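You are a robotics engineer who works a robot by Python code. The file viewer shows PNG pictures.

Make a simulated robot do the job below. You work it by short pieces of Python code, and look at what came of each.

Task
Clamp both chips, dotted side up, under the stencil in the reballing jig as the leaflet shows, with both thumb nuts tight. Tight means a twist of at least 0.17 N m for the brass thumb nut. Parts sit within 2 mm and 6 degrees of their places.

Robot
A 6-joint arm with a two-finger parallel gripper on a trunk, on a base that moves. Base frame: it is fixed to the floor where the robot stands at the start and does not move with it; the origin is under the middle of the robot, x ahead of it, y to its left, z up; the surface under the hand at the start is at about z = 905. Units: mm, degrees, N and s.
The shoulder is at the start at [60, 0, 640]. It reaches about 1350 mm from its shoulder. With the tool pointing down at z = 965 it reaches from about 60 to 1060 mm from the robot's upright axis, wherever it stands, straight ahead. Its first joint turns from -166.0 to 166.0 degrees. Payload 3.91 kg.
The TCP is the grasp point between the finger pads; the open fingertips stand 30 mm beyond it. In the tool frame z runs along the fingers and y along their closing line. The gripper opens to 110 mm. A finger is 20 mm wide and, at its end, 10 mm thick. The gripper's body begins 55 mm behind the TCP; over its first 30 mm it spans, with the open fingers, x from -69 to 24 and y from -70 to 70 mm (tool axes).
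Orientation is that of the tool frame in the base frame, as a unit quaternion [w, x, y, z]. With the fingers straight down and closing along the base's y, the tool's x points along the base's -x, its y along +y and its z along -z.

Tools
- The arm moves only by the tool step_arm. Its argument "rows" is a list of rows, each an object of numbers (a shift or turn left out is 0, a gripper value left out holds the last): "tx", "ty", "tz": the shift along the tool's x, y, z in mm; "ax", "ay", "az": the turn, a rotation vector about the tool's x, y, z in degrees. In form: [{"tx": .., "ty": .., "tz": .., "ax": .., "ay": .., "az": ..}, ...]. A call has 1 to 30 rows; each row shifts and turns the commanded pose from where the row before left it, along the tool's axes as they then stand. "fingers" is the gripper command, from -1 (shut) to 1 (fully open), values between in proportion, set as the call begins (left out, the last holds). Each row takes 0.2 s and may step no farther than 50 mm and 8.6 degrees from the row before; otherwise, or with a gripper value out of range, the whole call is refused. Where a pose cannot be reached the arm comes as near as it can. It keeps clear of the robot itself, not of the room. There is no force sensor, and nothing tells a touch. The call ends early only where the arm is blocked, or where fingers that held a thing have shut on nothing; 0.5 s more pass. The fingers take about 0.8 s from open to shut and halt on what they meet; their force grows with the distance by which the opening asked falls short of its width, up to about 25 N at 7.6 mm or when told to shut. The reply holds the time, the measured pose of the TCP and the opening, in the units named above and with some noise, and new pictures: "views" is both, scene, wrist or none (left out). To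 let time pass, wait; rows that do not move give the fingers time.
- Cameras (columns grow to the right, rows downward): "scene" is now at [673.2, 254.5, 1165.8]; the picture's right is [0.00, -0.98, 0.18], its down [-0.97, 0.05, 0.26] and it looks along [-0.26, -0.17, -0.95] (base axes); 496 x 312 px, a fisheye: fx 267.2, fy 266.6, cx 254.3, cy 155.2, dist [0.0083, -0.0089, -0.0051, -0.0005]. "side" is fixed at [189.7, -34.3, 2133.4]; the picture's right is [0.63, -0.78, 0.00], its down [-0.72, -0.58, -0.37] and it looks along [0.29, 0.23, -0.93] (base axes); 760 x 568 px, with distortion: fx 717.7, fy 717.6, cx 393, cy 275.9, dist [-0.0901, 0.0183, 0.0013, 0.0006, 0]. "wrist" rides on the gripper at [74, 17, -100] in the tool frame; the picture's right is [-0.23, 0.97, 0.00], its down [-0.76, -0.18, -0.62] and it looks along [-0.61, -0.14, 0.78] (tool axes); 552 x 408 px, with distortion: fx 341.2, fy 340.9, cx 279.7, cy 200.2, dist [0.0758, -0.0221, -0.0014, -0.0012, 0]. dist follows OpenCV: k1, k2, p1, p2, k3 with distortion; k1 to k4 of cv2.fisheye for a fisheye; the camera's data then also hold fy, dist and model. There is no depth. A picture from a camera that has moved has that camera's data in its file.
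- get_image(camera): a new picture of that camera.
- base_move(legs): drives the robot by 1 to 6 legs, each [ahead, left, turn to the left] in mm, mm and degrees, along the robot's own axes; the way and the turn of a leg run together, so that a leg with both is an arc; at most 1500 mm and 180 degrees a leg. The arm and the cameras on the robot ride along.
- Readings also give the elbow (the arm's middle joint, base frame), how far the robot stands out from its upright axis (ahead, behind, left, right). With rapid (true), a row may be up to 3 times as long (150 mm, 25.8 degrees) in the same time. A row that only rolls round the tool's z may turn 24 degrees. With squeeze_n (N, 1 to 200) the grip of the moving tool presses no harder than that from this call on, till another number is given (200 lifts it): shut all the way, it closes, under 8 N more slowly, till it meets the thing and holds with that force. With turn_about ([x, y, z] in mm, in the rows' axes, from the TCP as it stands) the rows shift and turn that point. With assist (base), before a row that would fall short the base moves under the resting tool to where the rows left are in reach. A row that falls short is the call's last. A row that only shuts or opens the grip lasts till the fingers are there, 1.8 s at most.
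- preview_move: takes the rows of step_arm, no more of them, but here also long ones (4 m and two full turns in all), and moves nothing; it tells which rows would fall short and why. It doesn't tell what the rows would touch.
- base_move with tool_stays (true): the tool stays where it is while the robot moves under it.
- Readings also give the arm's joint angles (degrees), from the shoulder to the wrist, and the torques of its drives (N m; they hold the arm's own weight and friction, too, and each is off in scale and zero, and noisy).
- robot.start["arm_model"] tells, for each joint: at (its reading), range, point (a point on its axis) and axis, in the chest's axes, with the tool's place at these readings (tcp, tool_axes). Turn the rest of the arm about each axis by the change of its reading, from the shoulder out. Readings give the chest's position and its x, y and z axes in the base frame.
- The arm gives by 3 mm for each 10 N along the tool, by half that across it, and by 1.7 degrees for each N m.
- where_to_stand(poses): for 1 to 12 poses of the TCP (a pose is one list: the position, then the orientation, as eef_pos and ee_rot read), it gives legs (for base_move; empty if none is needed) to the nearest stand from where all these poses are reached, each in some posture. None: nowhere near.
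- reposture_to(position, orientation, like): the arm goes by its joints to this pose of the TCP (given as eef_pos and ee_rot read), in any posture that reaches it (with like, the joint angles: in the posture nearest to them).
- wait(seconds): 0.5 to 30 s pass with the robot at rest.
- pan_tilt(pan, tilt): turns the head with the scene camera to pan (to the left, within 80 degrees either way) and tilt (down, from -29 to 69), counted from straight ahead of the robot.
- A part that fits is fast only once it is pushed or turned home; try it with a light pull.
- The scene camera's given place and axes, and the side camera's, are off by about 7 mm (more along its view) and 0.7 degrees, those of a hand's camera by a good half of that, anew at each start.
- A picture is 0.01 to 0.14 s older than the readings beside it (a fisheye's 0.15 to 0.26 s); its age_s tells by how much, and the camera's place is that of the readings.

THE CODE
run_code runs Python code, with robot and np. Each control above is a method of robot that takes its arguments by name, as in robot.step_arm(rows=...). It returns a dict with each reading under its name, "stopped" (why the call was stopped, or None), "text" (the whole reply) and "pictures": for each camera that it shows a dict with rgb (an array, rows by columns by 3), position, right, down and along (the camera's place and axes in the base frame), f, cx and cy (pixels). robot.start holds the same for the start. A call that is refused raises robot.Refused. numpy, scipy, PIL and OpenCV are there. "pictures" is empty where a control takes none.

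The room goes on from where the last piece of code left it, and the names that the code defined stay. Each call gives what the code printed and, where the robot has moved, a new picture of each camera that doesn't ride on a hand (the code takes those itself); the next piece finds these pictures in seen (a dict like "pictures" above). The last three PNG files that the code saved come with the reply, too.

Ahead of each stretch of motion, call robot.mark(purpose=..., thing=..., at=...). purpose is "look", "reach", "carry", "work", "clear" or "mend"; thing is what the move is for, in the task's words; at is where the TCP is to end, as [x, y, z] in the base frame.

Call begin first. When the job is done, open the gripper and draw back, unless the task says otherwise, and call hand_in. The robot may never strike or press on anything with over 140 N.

Request:
begin()

```text
The code runs in /workdir/runs/start0.
time_s: 0.0
eef_pos: [588.9, 272.3, 1136.1]
ee_rot: [-0.001, 0.0, 1.0, -0.001]
grip_width: 110.3
joint angles: [-27.3, 0.7, 0.0, 82.4, -0.1, 96.7, 27.3]
joint torques: [-0.64, -21.93, 0.02, -21.01, -0.18, 0.19, 0.79]
elbow: [109.3, 27.1, 1232.6]
robot x, y, heading: [-3.5, -3.0, -0.0]
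stands out: [708.0, 305.0, 342.0, 305.0]
chest position: [61.4, 1.0, 638.5]
chest axes: [[1.0, 0.0, -0.0028], [0.0, 1.0, -0.001], [0.0028, 0.001, 1.0]]
head pan, tilt: [-10.1, 15.0]
at 0 s; pictures: scene, side
```

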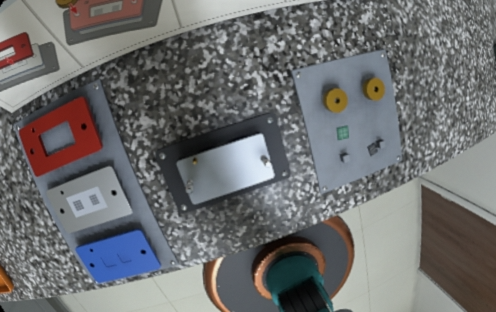

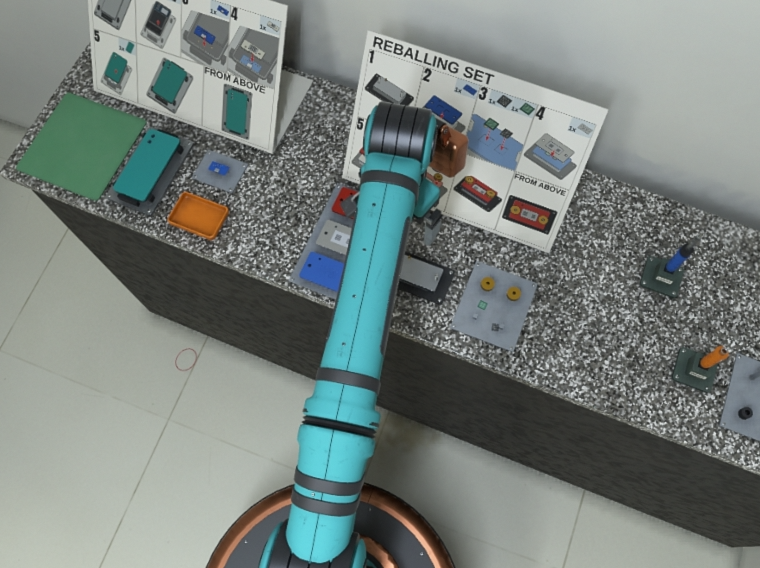

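```python
from PIL import Image
import cv2, json
s=robot.start
print({k:v for k,v in s.items() if k not in('pictures','text')})
for k,p in s['pictures'].items():
    print(k,{a:(b if a!='rgb' else b.shape) for a,b in p.items()})
def sv(rgb,name,sc=1,box=None):
    im=Image.fromarray(rgb.astype(np.uint8))
    if box: im=im.crop(box)
    im=im.resize((int(im.width*sc),int(im.height*sc)),Image.BICUBIC); im.save(name)
w=robot.get_image(camera='wrist')
print(w['text'])
print({a:(b if a!='rgb' else b.shape) for a,b in w['pictures']['wrist'].items()})
sv(w['pictures']['wrist']['rgb'],'w.png',2)
sv(s['pictures']['side']['rgb'],'side.png',4,(330,20,620,270))
sv(s['pictures']['scene']['rgb'],'scene.png',3)
```

```text
{'stopped': None, 'time_s': 0.0, 'eef_pos': [588.9, 272.3, 1136.1], 'ee_rot': [-0.001, 0.0, 1.0, -0.001], 'grip_width': 110.3, 'joint angles': [-27.3, 0.7, 0.0, 82.4, -0.1, 96.7, 27.3], 'joint torques': [-0.64, -21.93, 0.02, -21.01, -0.18, 0.19, 0.79], 'elbow': [109.3, 27.1, 1232.6], 'robot x, y, heading': [-3.5, -3.0, -0.0], 'stands out': [708.0, 305.0, 342.0, 305.0], 'chest position': [61.4, 1.0, 638.5], 'chest axes': [[1.0, 0.0, -0.0028], [0.0, 1.0, -0.001], [0.0028, 0.001, 1.0]], 'head pan, tilt': [-10.1, 15.0], 'arm_model': {'at': [-27.28, 0.74, 0.0, 82.44, -0.05, 96.73, 27.28], 'range': [[-164.0, 164.0], [-84.0, 118.0], [0.0, 0.0], [2.0, 147.0], [-164.0, 164.0], [-115.0, 115.0], [-172.0, 172.0]], 'point': [[-1.4, -0.5, -149.3], [-1.8, -0.6, 0.7], [-0.3, 0.3, 178.5], [44.4, 23.5, 593.0], [193.9, 100.6, 660.2], [522.1, 269.9, 705.5], [522.4, 270.0, 635.5]], 'axis': [[0.0028, 0.001, -1.0], [-0.4584, 0.8888, -0.0004], [0.0, 0.0, 0.0], [-0.4584, 0.8888, -0.0004], [0.8821, 0.455, 0.1217], [-0.4583, 0.8888, -0.0013], [0.0047, 0.001, -1.0]], 'slides': [False, False, False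, False, False, False, False], 'tcp': [523.1, 270.1, 500.5], 'tool_axes': [[-1.0, 0.0, -0.0047], [0.0, 1.0, 0.001], [0.0047, 0.001, -1.0]]}}
scene {'position': array([ 673.2,  254.5, 1165.8]), 'right': array([ 1.000e-04, -9.842e-01,  1.768e-01]), 'down': array([-0.9656,  0.0459,  0.2561]), 'along': array([-0.2602, -0.1708, -0.9503]), 'f': 267.2, 'cx': 254.3, 'cy': 155.2, 'fy': 266.6, 'dist': array([ 0.0083, -0.0089, -0.0051, -0.0005]), 'model': 'fisheye', 'age_s': 0.166, 'rgb': (312, 496, 3)}
wrist {'position': array([ 516.8,  289.5, 1236.5]), 'right': array([ 2.286e-01,  9.735e-01, -2.000e-04]), 'down': array([ 0.7617, -0.1787,  0.6228]), 'along': array([ 0.6063, -0.1425, -0.7824]), 'f': 341.2, 'cx': 279.7, 'cy': 200.2, 'fy': 340.9, 'dist': array([ 0.0758, -0.0221, -0.0014, -0.0012,  0.    ]), 'model': 'radial', 'age_s': 0.021, 'rgb': (408, 552, 3)}
side {'position': array([ 189.7,  -34.3, 2133.4]), 'right': array([ 0.6282, -0.7781,  0.    ]), 'down': array([-0.7239, -0.5844, -0.3667]), 'along': array([ 0.2853,  0.2303, -0.9304]), 'f': 717.7, 'cx': 393.0, 'cy': 275.9, 'fy': 717.6, 'dist': array([-0.0901,  0.0183,  0.0013,  0.0006,  0.    ]), 'model': 'radial', 'age_s': 0.042, 'rgb': (568, 760, 3)}
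taken
{'position': array([ 516.8,  289.5, 1236.5]), 'right': array([ 2.286e-01,  9.735e-01, -2.000e-04]), 'down': array([ 0.7617, -0.1787,  0.6228]), 'along': array([ 0.6063, -0.1425, -0.7824]), 'f': 341.2, 'cx': 279.7, 'cy': 200.2, 'fy': 340.9, 'dist': array([ 0.0758, -0.0221, -0.0014, -0.0012,  0.    ]), 'model': 'radial', 'age_s': 0.021, 'rgb': (408, 552, 3)}
at 0 s; pictures: w.png, side.png, scene.png
```

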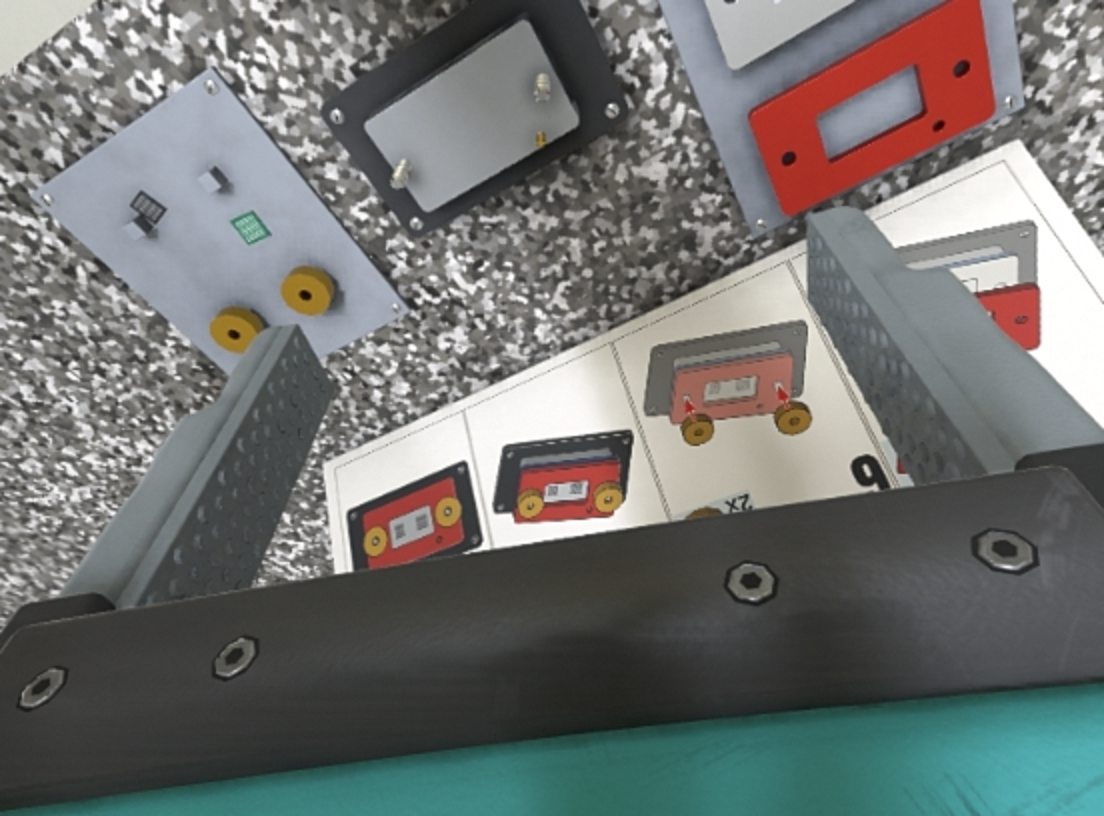

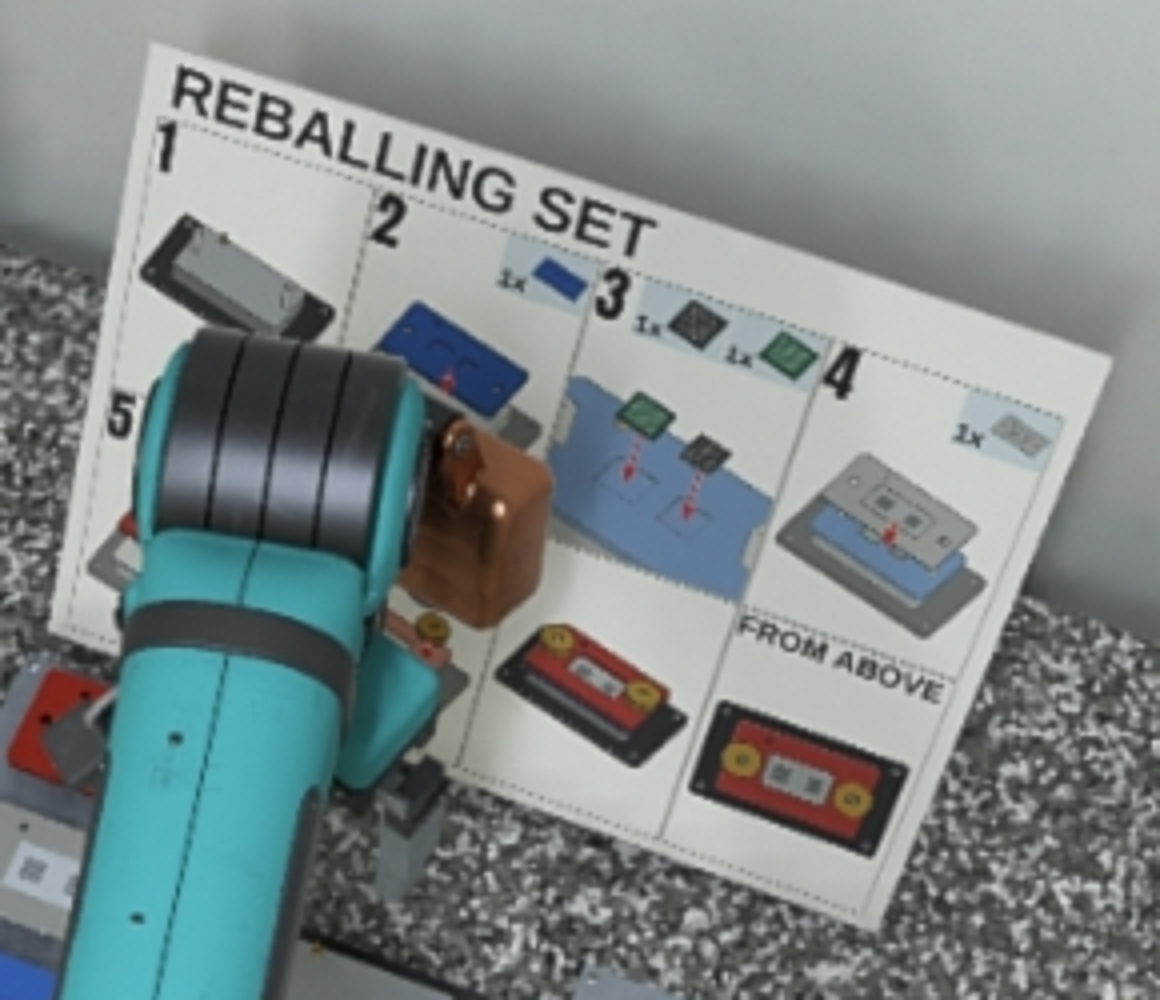

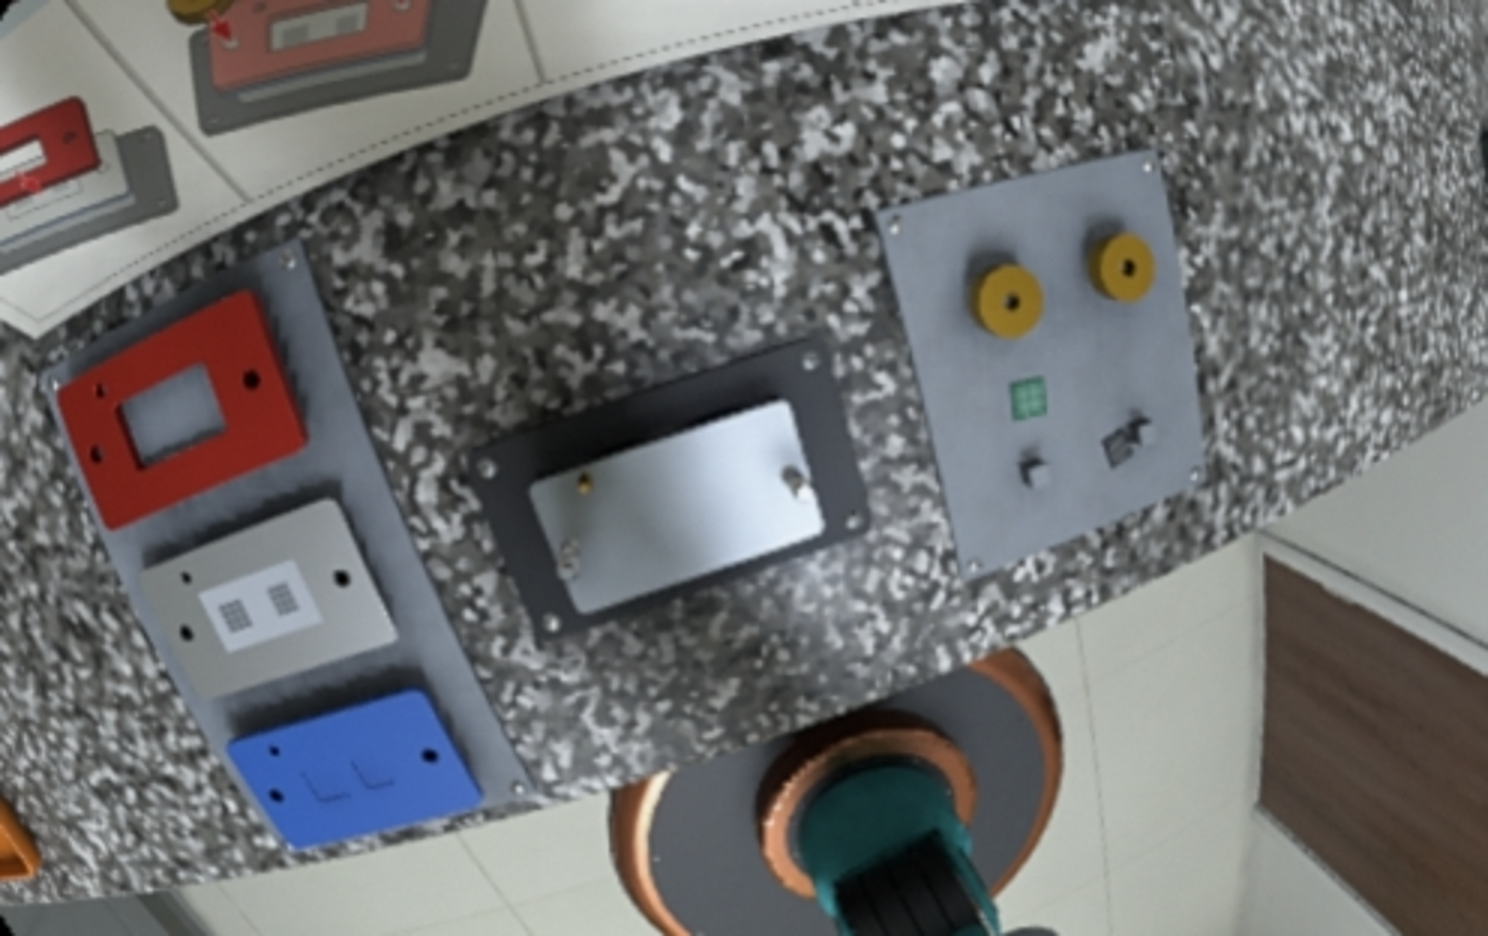

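```python
from scipy.spatial.transform import Rotation as Rot
def grab(cam,n=6):
    ps=[robot.get_image(camera=cam)['pictures'][cam] for i in range(n)]
    p=dict(ps[-1]); p['rgb']=np.mean([q['rgb'].astype(float) for q in ps],0)
    for k in('position','right','down','along'): p[k]=np.mean([q[k] for q in ps],0)
    return p
def KD(p): return np.array([[p['f'],0,p['cx']],[0,p['fy'],p['cy']],[0,0,1.]]),np.array(p['dist'],float)
def RC(p):
    R=np.array([p['right'],p['down'],p['along']],float); u,_,v=np.linalg.svd(R); return u@v
def proj(p,P):
    P=np.asarray(P,float); sh=P.shape[:-1]; X=(P.reshape(-1,3)-p['position'])@RC(p).T
    K,D=KD(p)
    if p['model']=='fisheye':
        r=np.hypot(X[:,0],X[:,1])+1e-9; t=np.arctan2(r,X[:,2]); td=t*(1+D[0]*t**2+D[1]*t**4+D[2]*t**6+D[3]*t**8)
        x=X[:,0]/r*td; y=X[:,1]/r*td
    else:
        a=X[:,0]/X[:,2]; b=X[:,1]/X[:,2]; r2=a*a+b*b; k=1+D[0]*r2+D[1]*r2**2+D[4]*r2**3
        x=a*k+2*D[2]*a*b+D[3]*(r2+2*a*a); y=b*k+D[2]*(r2+2*b*b)+2*D[3]*a*b
    return np.stack([K[0,0]*x+K[0,2],K[1,1]*y+K[1,2]],-1).reshape(*sh,2)
def ray(p,uv):
    K,D=KD(p); uv=np.asarray(uv,float).reshape(-1,1,2)
    n=(cv2.fisheye.undistortPoints(uv,K,D) if p['model']=='fisheye' else cv2.undistortPoints(uv,K,D)).reshape(-1,2)
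    d=np.c_[n,np.ones(len(n))]@RC(p); return d/np.linalg.norm(d,axis=1,keepdims=True)
def onz(p,uv,z):
    d=ray(p,uv); t=(z-p['position'][2])/d[:,2]; return np.squeeze(p['position']+d*t[:,None])
def tri(obs):
    A=np.zeros((3,3)); b=np.zeros(3)
    for p,uv in obs:
        d=ray(p,uv)[0]; M=np.eye(3)-np.outer(d,d); A+=M; b+=M@p['position']
    X=np.linalg.solve(A,b); return X,[np.round(proj(p,X)-uv,1) for p,uv in obs]
from PIL import ImageDraw
def zoom(p,box,sc,name,grid=10,gain=1.0):
    im=Image.fromarray(np.clip(p['rgb']*gain,0,255).astype(np.uint8)).crop(box)
    im=im.resize((im.width*sc,im.height*sc),Image.LANCZOS); d=ImageDraw.Draw(im)
    if grid:
        for x in range((box[0]//grid+1)*grid,box[2],grid):
            X=(x-box[0]+.5)*sc; d.line([X,0,X,8],fill='yellow'); d.text((X+2,8),str(x),fill='yellow')
        for y in range((box[1]//grid+1)*grid,box[3],grid):
            Y=(y-box[1]+.5)*sc; d.line([0,Y,8,Y],fill='yellow'); d.text((10,Y-5),str(y),fill='yellow')
    im.save(name); return im
S0=grab('scene',8); W0=grab('wrist',8); D0=grab('side',8)
zoom(S0,(290,45,410,195),8,'a.png')
zoom(W0,(10,25,210,195),6,'b.png')
zoom(D0,(440,250,550,360),9,'c.png')
```

```text
at 0 s; pictures: a.png, b.png, c.png
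```

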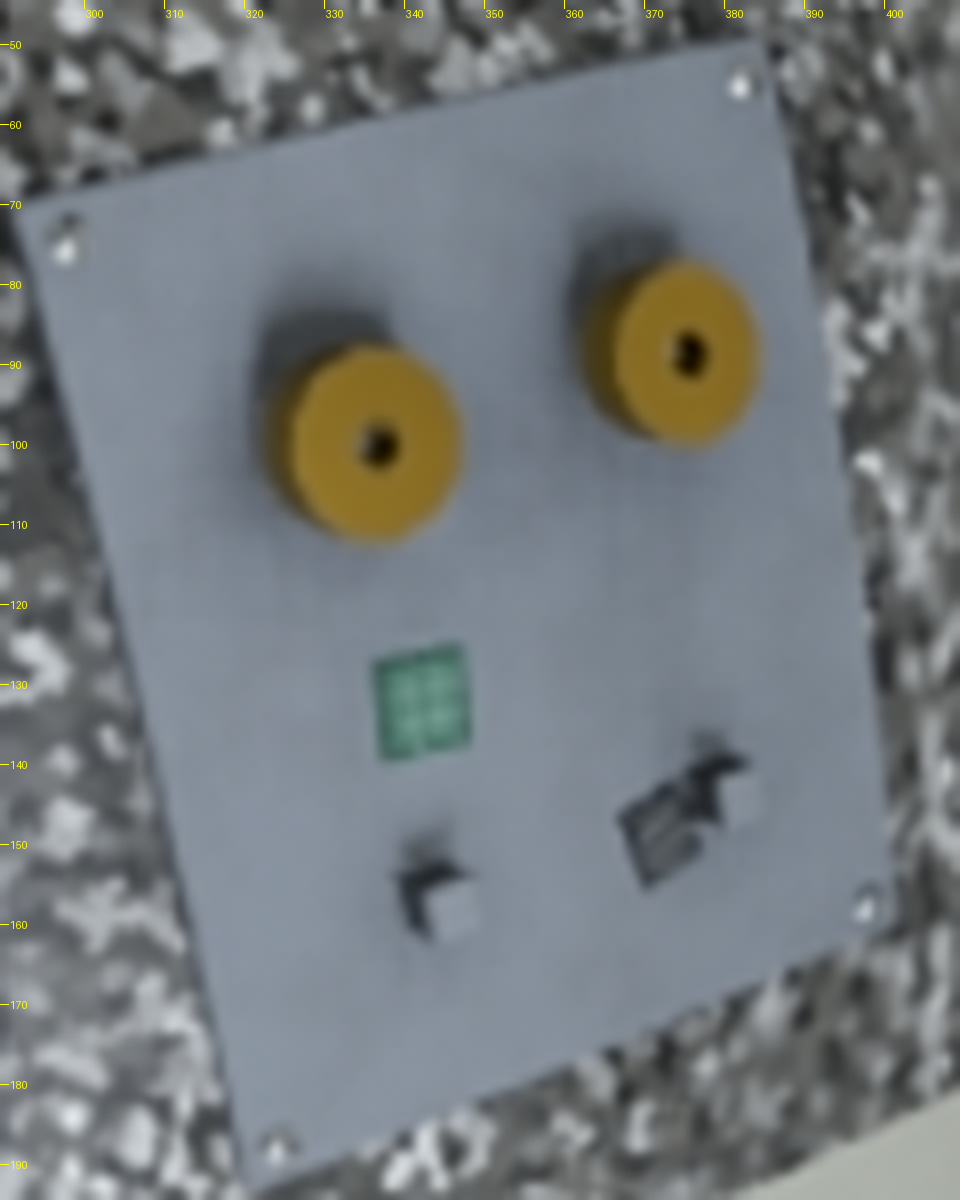

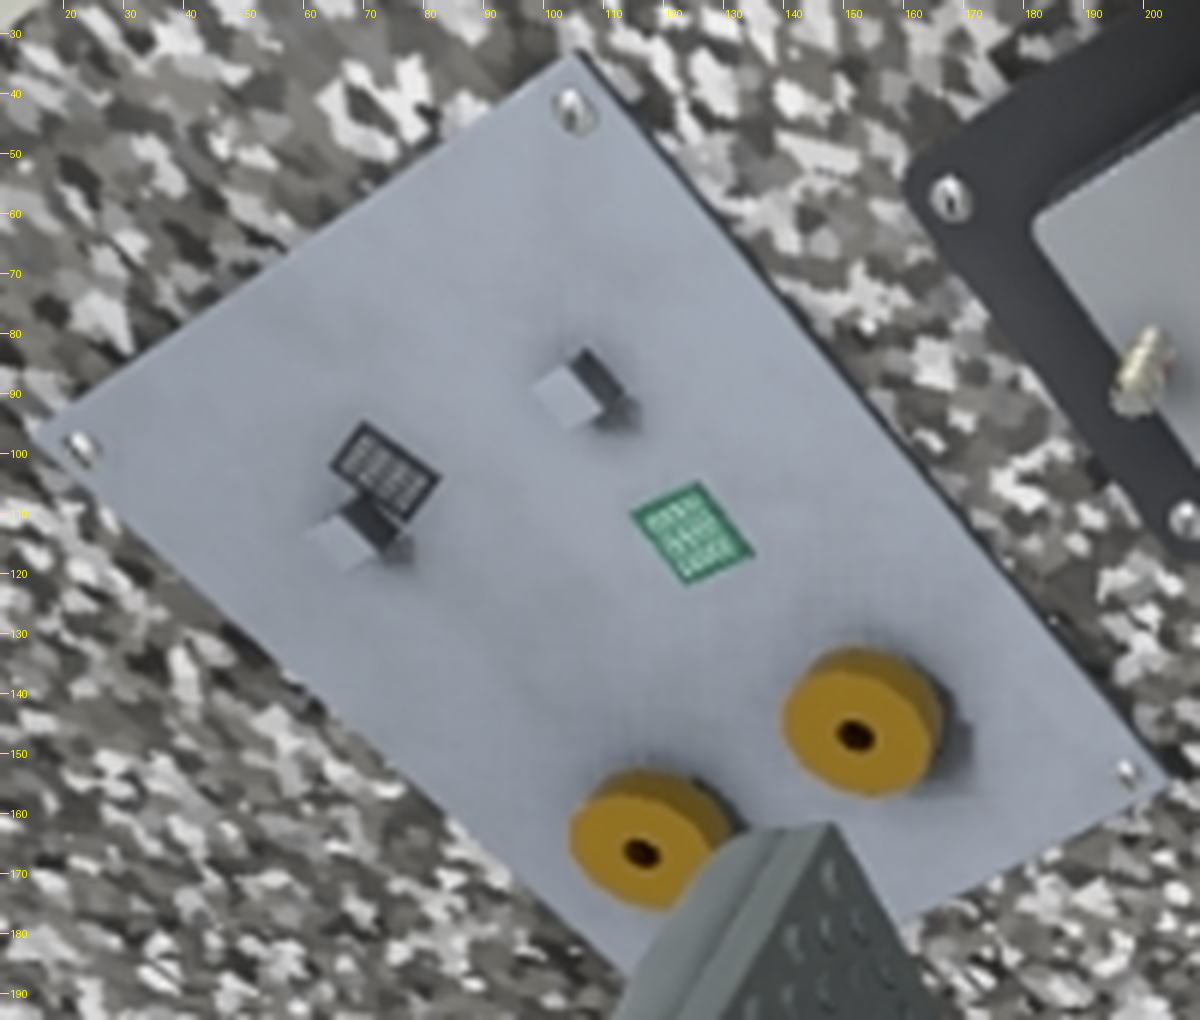

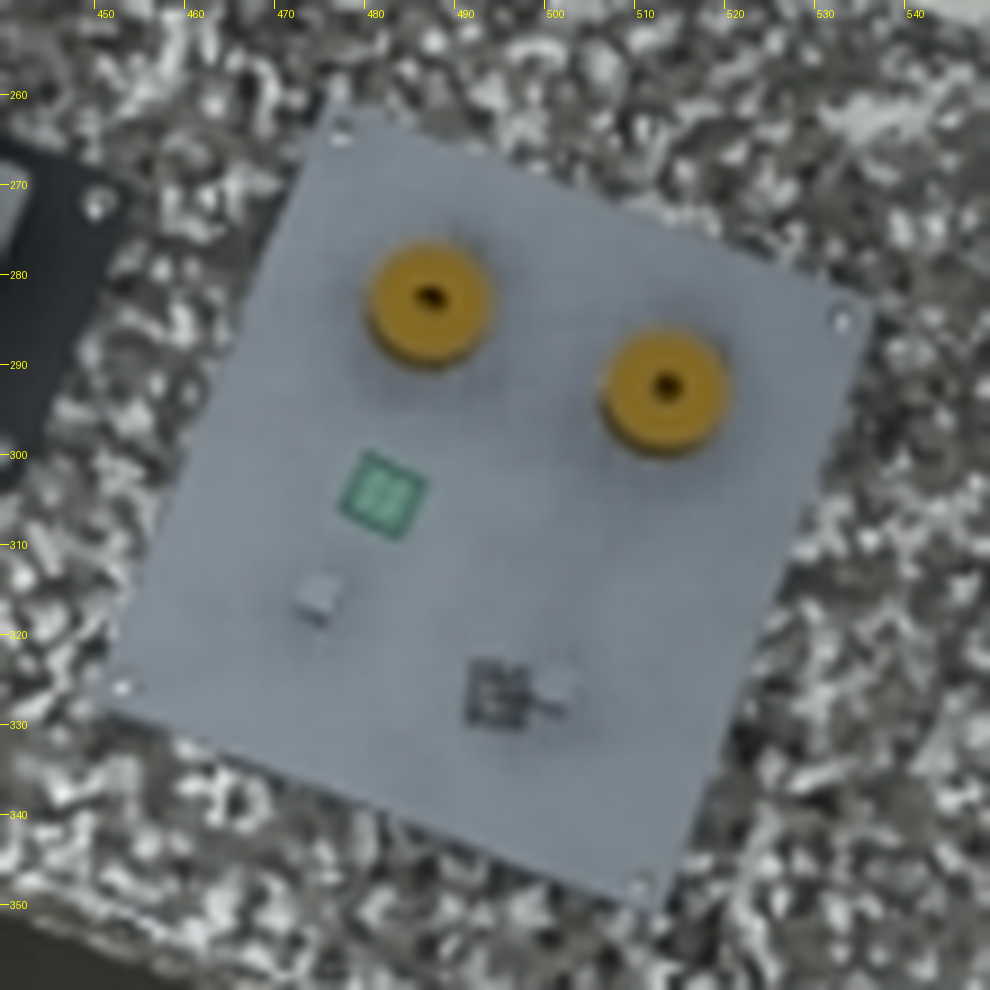

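```python
zoom(S0,(5,75,185,290),6,'a.png')
zoom(S0,(150,105,300,220),8,'b.png')
zoom(W0,(150,0,530,125),4,'c.png')
```

```text
at 0 s; pictures: a.png, b.png, c.png
```

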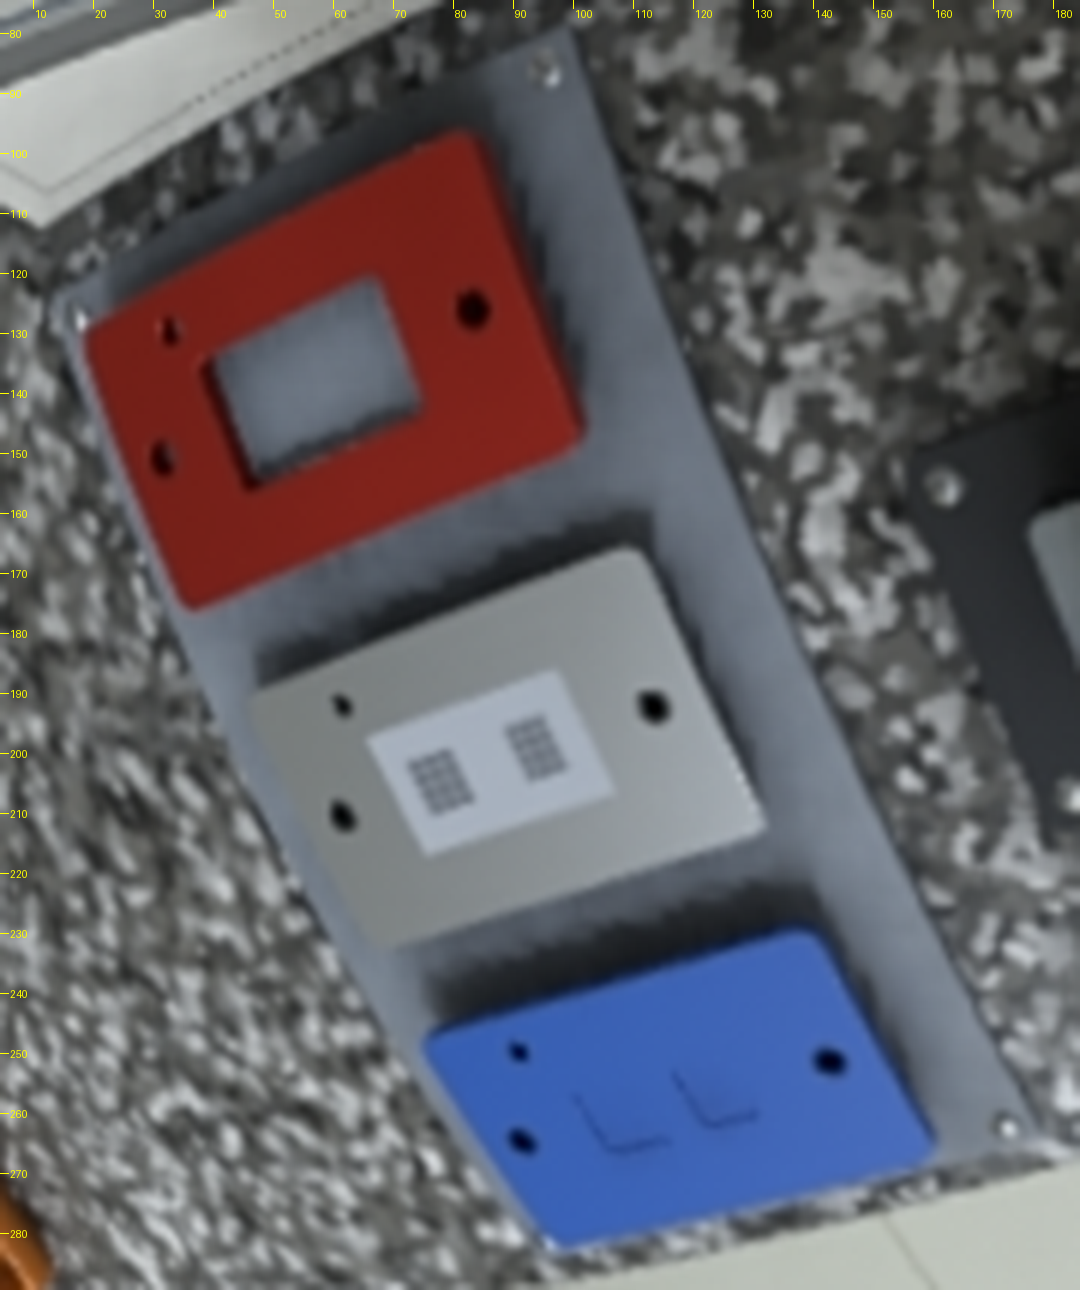

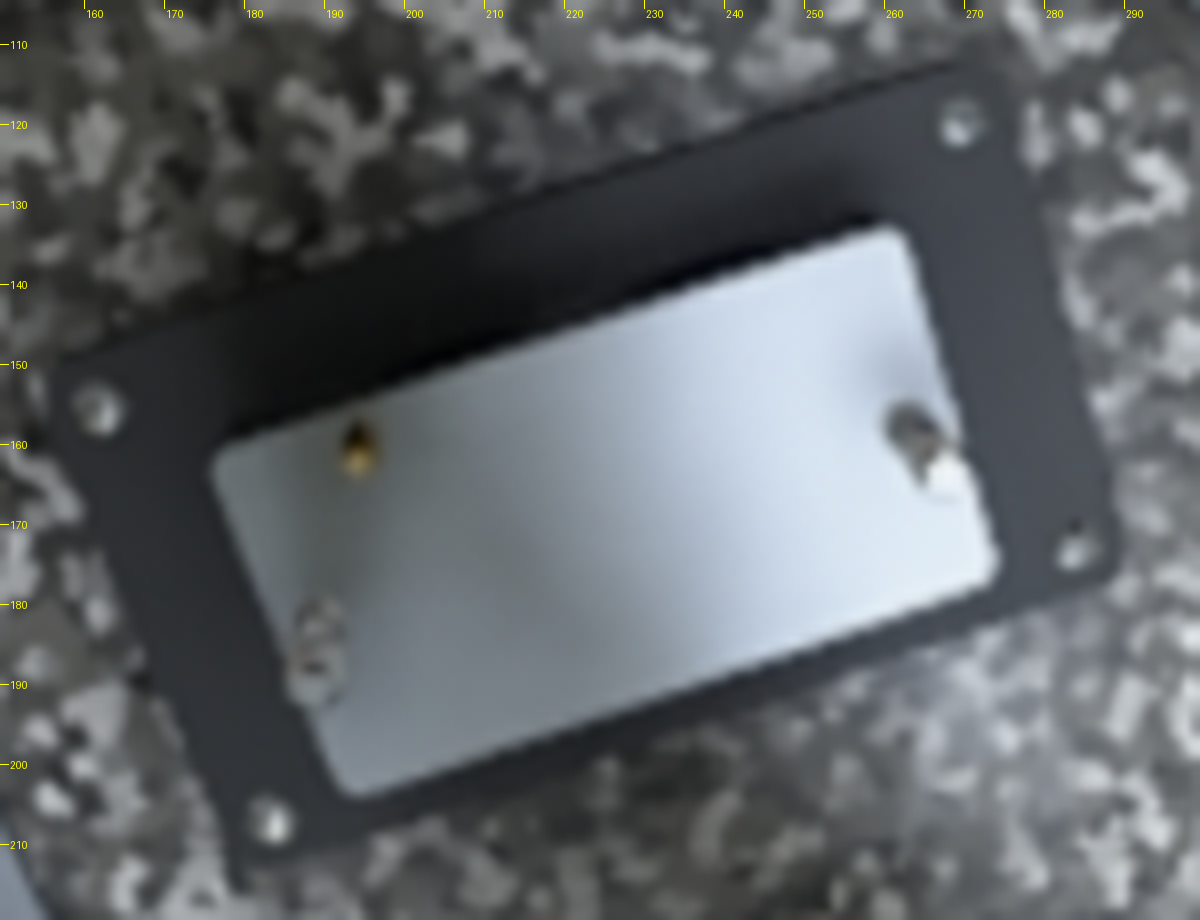

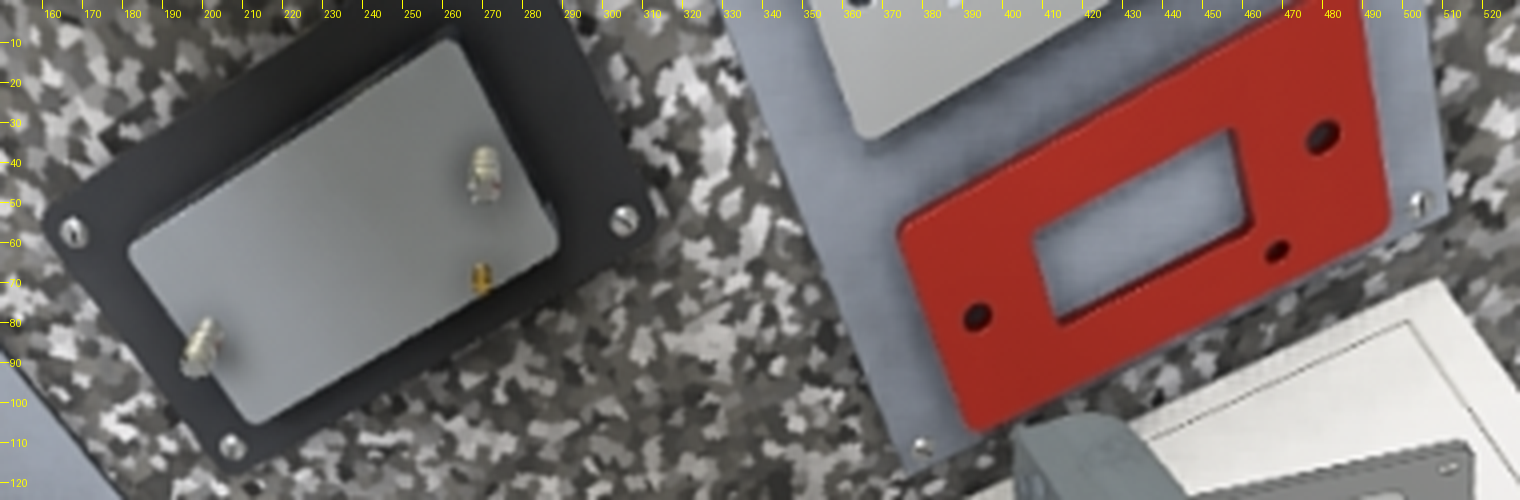

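```python
zoom(D0,(410,65,550,185),9,'a.png')
zoom(D0,(490,100,610,255),8,'b.png')
im=zoom(W0,(160,90,530,300),4,'c.png',grid=0); im.rotate(180).save('c.png')
```

```text
at 0 s; pictures: a.png, b.png, c.png
```

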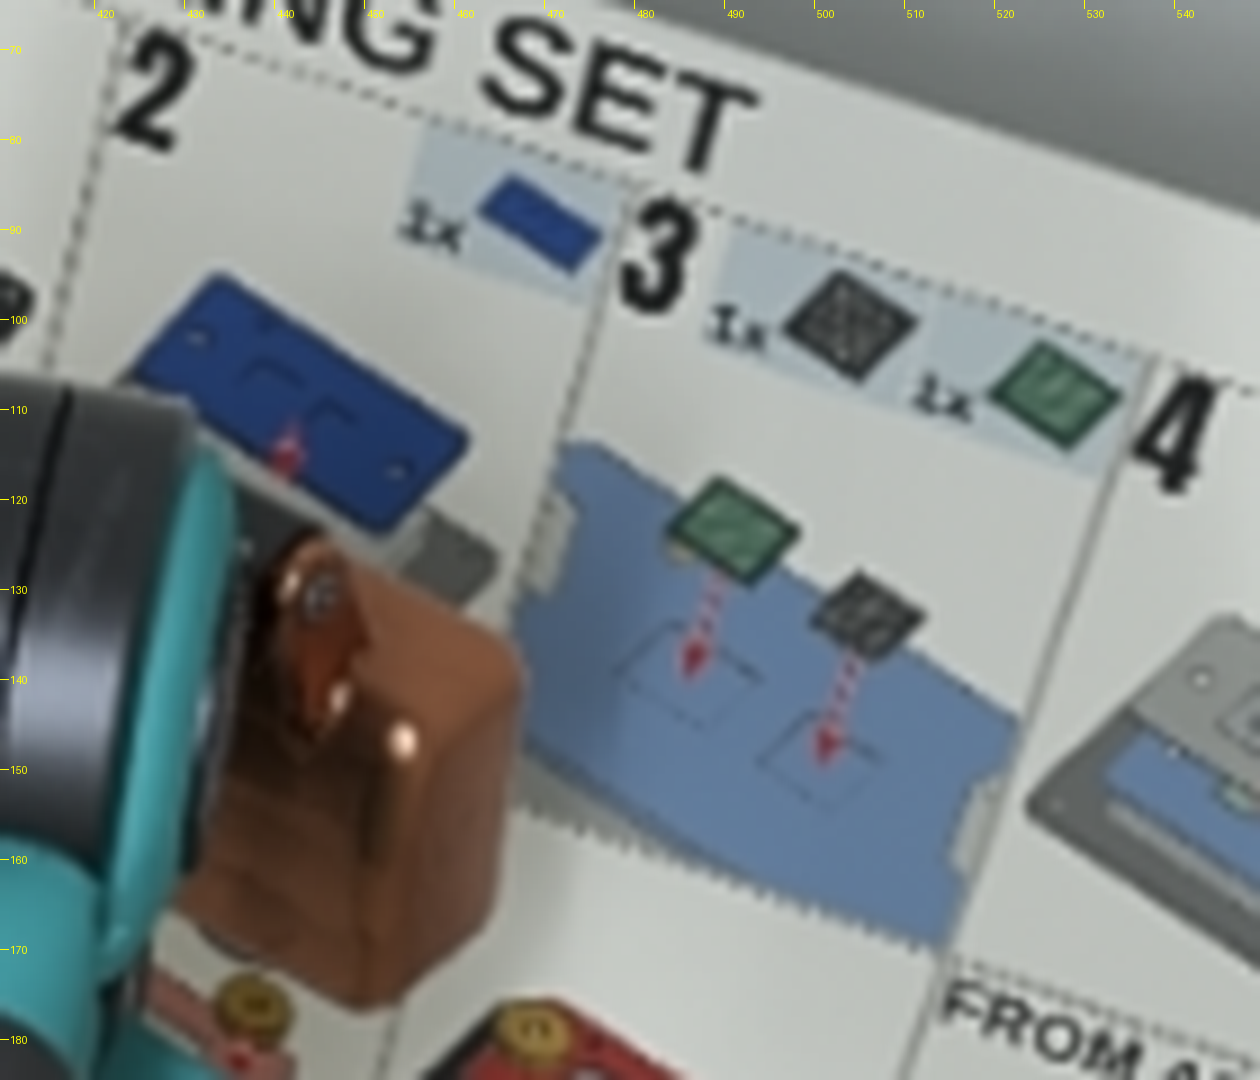

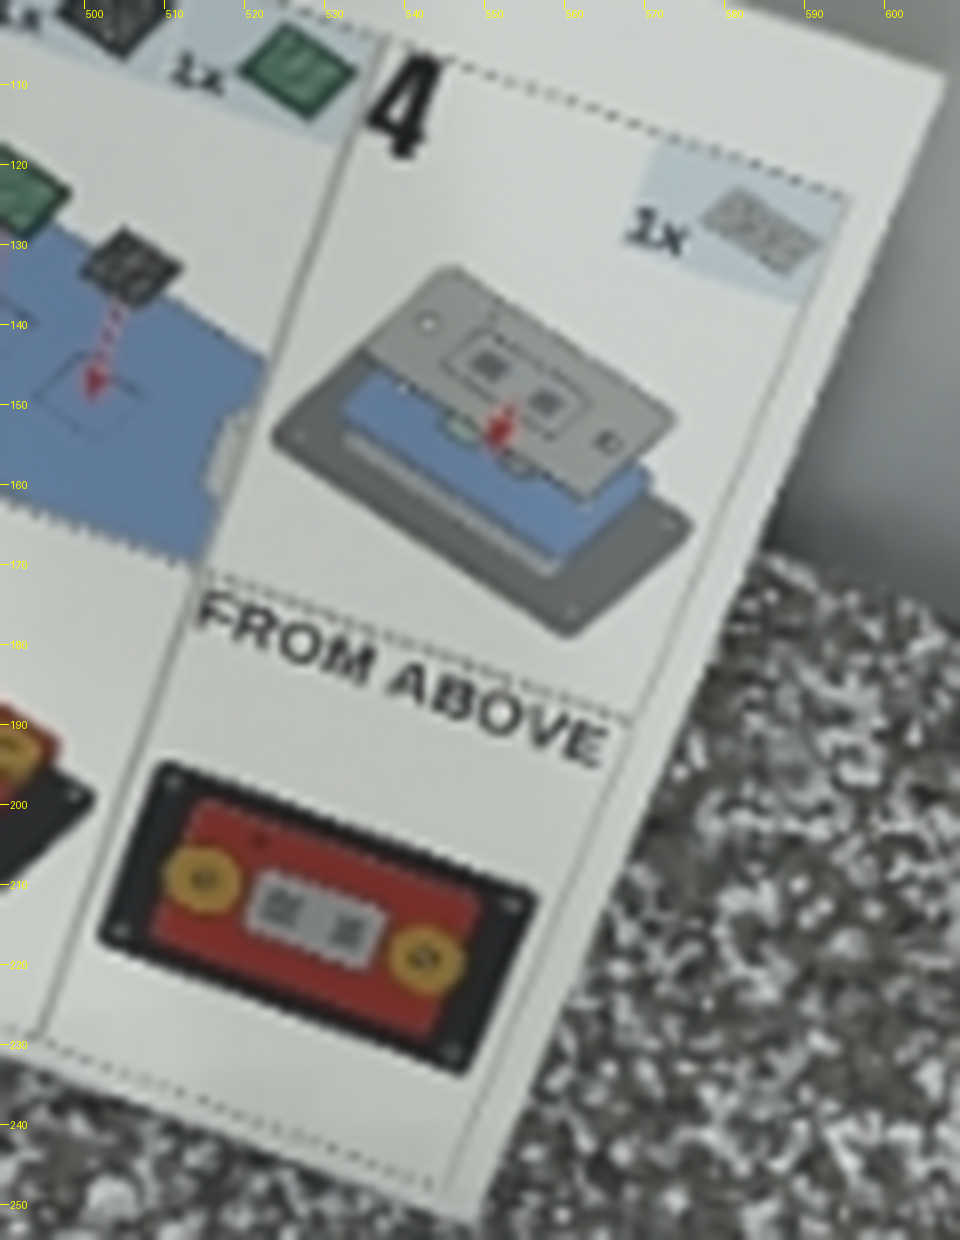

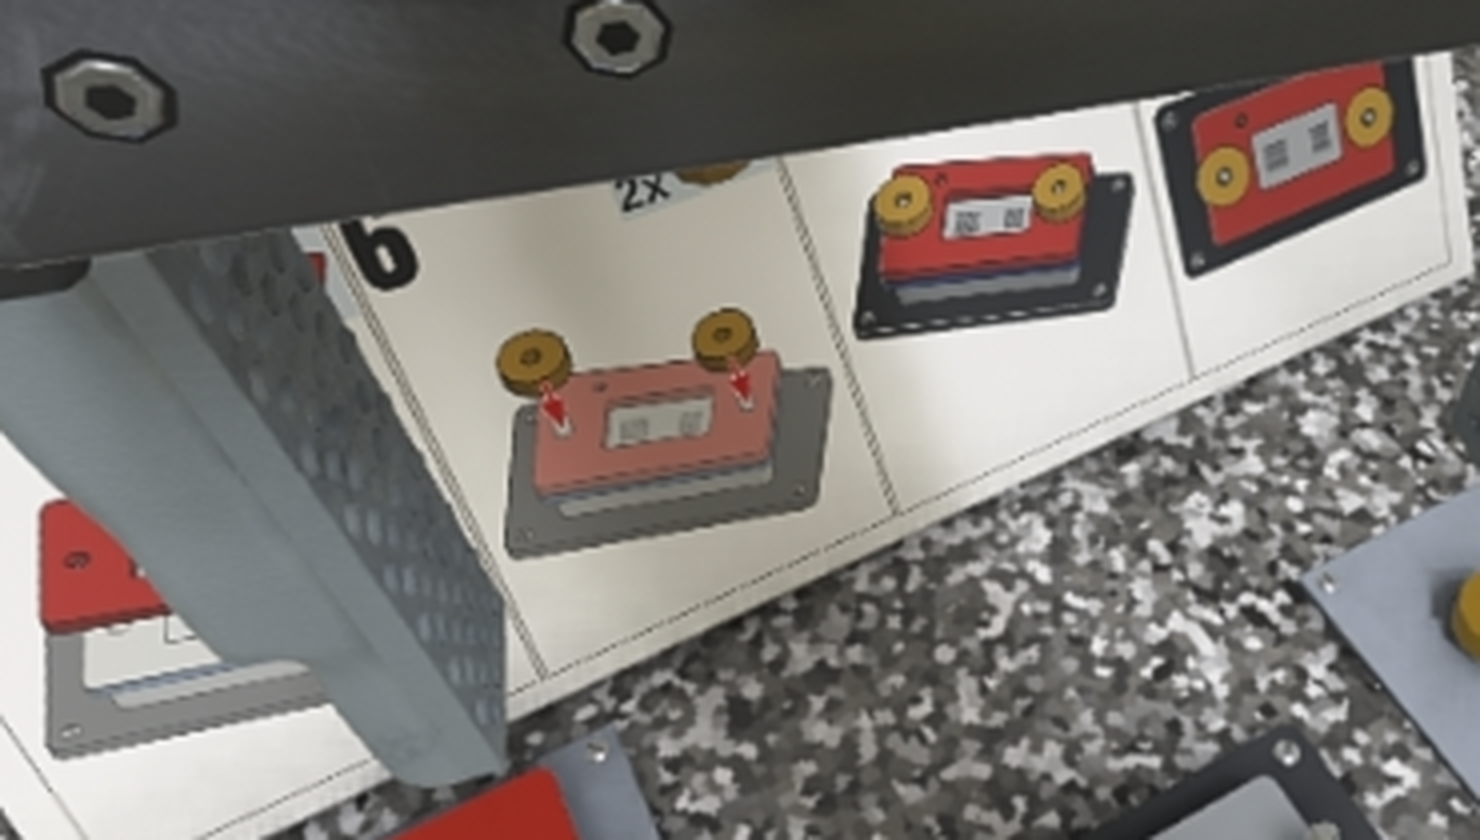

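```python
np.set_printoptions(precision=2,suppress=True,linewidth=150)
C={'jTL':((161.8,155.7),(305.5,54.5),None),'jTR':((269.5,119.7),(207.4,111),(450.3,272)),'jBR':((284,172.7),(167.6,57.5),None),
'tTL':((297.8,74.5),(197.3,153.5),(477.5,264.3)),'tBR':((397.8,157.5),(23,99),(510.7,348)),'tBL':((324,187.8),(105,43),(453.3,325.7)),
'n1':((336.6,100),(152,147),(487.4,282.5)),'n2':((375.4,88.7),(116.3,166.5),(513.7,292.5)),
'rR':((83.2,126),(393.8,78.5),None),'rL':((31.8,150.8),(480.3,33.6),None),'rP':((33,129.5),(468.7,62.2),None),
'sR':((267,163.5),(198,90),None),'sL':((188.5,190),(270.4,47),None),'green':((342.2,132.3),(124.8,113.3),(482,304.5)),'black':((372.8,148.5),(73.5,103),(494.8,326.7)),
'post1':((346,158),(104,90.5),(475,315.7)),'post2':((382,144),(66.5,114),(501.5,325.5)),'pTR':((95.3,86),(380.3,111.3),None)}
for k,(a,b,c) in C.items():
    X,e=tri([(S0,a),(W0,b)]); print(k,X,e, '' if c is None else proj(D0,X)-c)
def ortho(p,z,c,half,res,name=None,ang=0,grid=10,gain=1,marks=()):
    # top view: up = direction ang, left = ang+90
    ux=np.array([np.cos(np.radians(ang)),np.sin(np.radians(ang)),0]); uy=np.array([-ux[1],ux[0],0])
    hx,hy=(half,half) if np.isscalar(half) else half
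    a=np.arange(hx,-hx-1e-6,-res); b=np.arange(hy,-hy-1e-6,-res)
    P=np.array([c[0],c[1],z])+a[:,None,None]*ux+b[None,:,None]*uy
    uv=proj(p,P).astype(np.float32)
    o=cv2.remap(p['rgb'].astype(np.float32),uv[...,0],uv[...,1],cv2.INTER_CUBIC)
    if name:
        im=Image.fromarray(np.clip(o*gain,0,255).astype(np.uint8)); d=ImageDraw.Draw(im)
        for t in np.arange(-(hx//grid)*grid,hx+.1,grid):
            Y=(hx-t)/res; d.line([0,Y,8,Y],fill='yellow'); d.text((10,Y-5),'%g'%t,fill='yellow')
            for s_ in np.arange(-(hy//grid)*grid,hy+.1,grid):
                X=(hy-s_)/res; d.ellipse([X-1,Y-1,X+1,Y+1],fill='yellow')
        for t in np.arange(-(hy//grid)*grid,hy+.1,grid):
            X=(hy-t)/res; d.line([X,0,X,8],fill='yellow'); d.text((X+2,8),'%g'%t,fill='yellow')
        for m in marks:
            m=np.atleast_2d(np.array(m,float))[:,:2]-np.array(c[:2]); q=[((hy-v@uy[:2])/res,(hx-v@ux[:2])/res) for v in m]
            if len(q)==1: X,Y=q[0]; d.line([X-6,Y,X+6,Y],fill='magenta'); d.line([X,Y-6,X,Y+6],fill='magenta')
            else: d.line(q+q[:1],fill='magenta')
        im.save(name)
    return o
ortho(S0,915,(600,290),(140,260),0.35,'a.png',ang=18,grid=20);
```

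```text
jTL [609.11 294.91 922.26] [array([4., 1.]), array([4.5, 0.5])] 
jTR [639.2  191.39 916.99] [array([3.6, 0.6]), array([ 3.6, -0.6])] [ 1.07 -2.25]
jBR [584.66 175.74 918.15] [array([3.2, 0.5]), array([ 3.8, -0.8])] 
tTL [683.99 161.77 912.44] [array([3.5, 0.5]), array([ 3.2, -0.8])] [ 1.13 -1.78]
tBR [591.96  24.19 912.49] [array([1.9, 0.1]), array([ 2.6, -1.3])] [-0.39 -2.84]
tBL [562.98 127.99 915.85] [array([2.7, 0.3]), array([ 3.6, -1. ])] [ 0.48 -4.08]
n1 [660.13 124.21 924.24] [array([3. , 0.3]), array([ 2.9, -1.1])] [ 0.84 -0.95]
n2 [674.46  75.24 922.1 ] [array([2.4, 0.1]), array([ 2.4, -1.3])] [ 0.97 -0.37]
rR [643.51 365.57 935.85] [array([4. , 1.3]), array([4.5, 1.5])] 
rL [624.25 431.33 936.83] [array([3.4, 1.1]), array([4.9, 1.9])] 
rP [644.95 425.24 936.96] [array([3.5, 1.2]), array([4.6, 2. ])] 
sR [606.35 201.85 953.1 ] [array([3.9, 0.6]), array([ 4. , -0.7])] 
sL [587.39 269.34 956.49] [array([4.2, 0.8]), array([4.7, 0.1])] 
green [624.78 109.74 913.26] [array([2.6, 0.2]), array([ 2.8, -1.1])] [ 0.41 -1.83]
black [605.17  66.89 912.88] [array([1.7, 0.1]), array([ 2.1, -1. ])] [ 0.41 -1.64]
post1 [598.01 107.31 921.48] [array([2.4, 0.2]), array([ 2.9, -1.1])] [ 0.16 -2.71]
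post2 [611.76  58.44 919.17] [array([1.8, 0.1]), array([ 2.2, -1.1])] [ 0.2  -1.42]
pTR [678.23 355.89 922.14] [array([4. , 1.4]), array([4.2, 1.5])]
at 0 s; pictures: a.png
```

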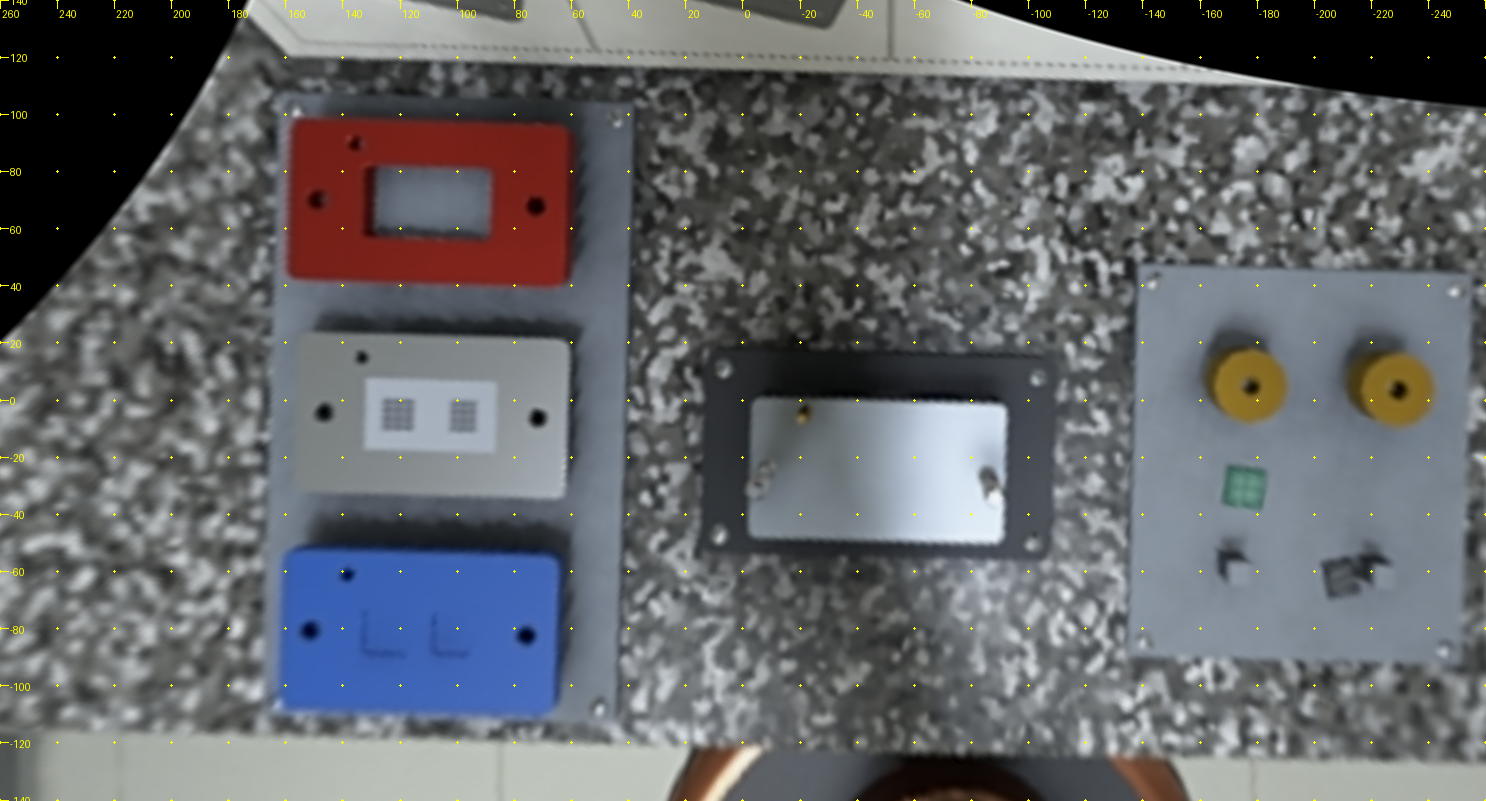

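```python
for i in range(4):
    r=robot.get_image(camera='wrist'); p=r['pictures']['wrist']; print(list(r.keys()),p['position'],p['along'].tolist())
for i in range(3):
    r=robot.get_image(camera='scene'); p=r['pictures']['scene']; print(p['position'],p['along'].tolist())
print([m for m in dir(robot) if not m.startswith('_')])
print(robot.preview_move(rows=[{'tx':80,'ty':80,'tz':100,'az':-17}])['text'])
# leaflet
print('BR',tri([(W0,(161.5,227)),(D0,(548,252))]))
print('BL',tri([(W0,(509,70)),(D0,(342,178))]))
print('nutR',tri([(W0,(187.6,270.3)),(D0,(542.4,219.2))]))
print('nutL',tri([(W0,(223.7,255.5)),(D0,(515,209.3))]))
zoom(D0,(320,80,490,300),5,'a.png')
```

```text
['stopped', 'text', 'taken', 'pictures'] [ 516.8  289.5 1236.5] [0.6063, -0.1425, -0.7824]
['stopped', 'text', 'taken', 'pictures'] [ 516.8  289.5 1236.5] [0.6063, -0.1425, -0.7824]
['stopped', 'text', 'taken', 'pictures'] [ 516.8  289.5 1236.5] [0.6063, -0.1425, -0.7824]
['stopped', 'text', 'taken', 'pictures'] [ 516.8  289.5 1236.5] [0.6063, -0.1425, -0.7824]
[ 673.2  254.5 1165.8] [-0.2602, -0.1708, -0.9503]
[ 673.2  254.5 1165.8] [-0.2602, -0.1708, -0.9503]
[ 673.2  254.5 1165.8] [-0.2602, -0.1708, -0.9503]
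['Refused', 'start']
every row is in reach
BR (array([779.95,  72.67, 911.82]), [array([1.2, 1.8]), array([-0.4,  1.4])])
BL (array([667.6 , 473.55, 905.65]), [array([ 3.6, -5.3]), array([ 2.3, -0.8])])
nutR (array([800.03, 112.37, 972.23]), [array([0.3, 0.4]), array([-0. ,  0.3])])
nutL (array([784.38, 162.18, 973.56]), [array([0.3, 0.3]), array([-0. ,  0.3])])
at 0 s; pictures: scene, side, a.png
```

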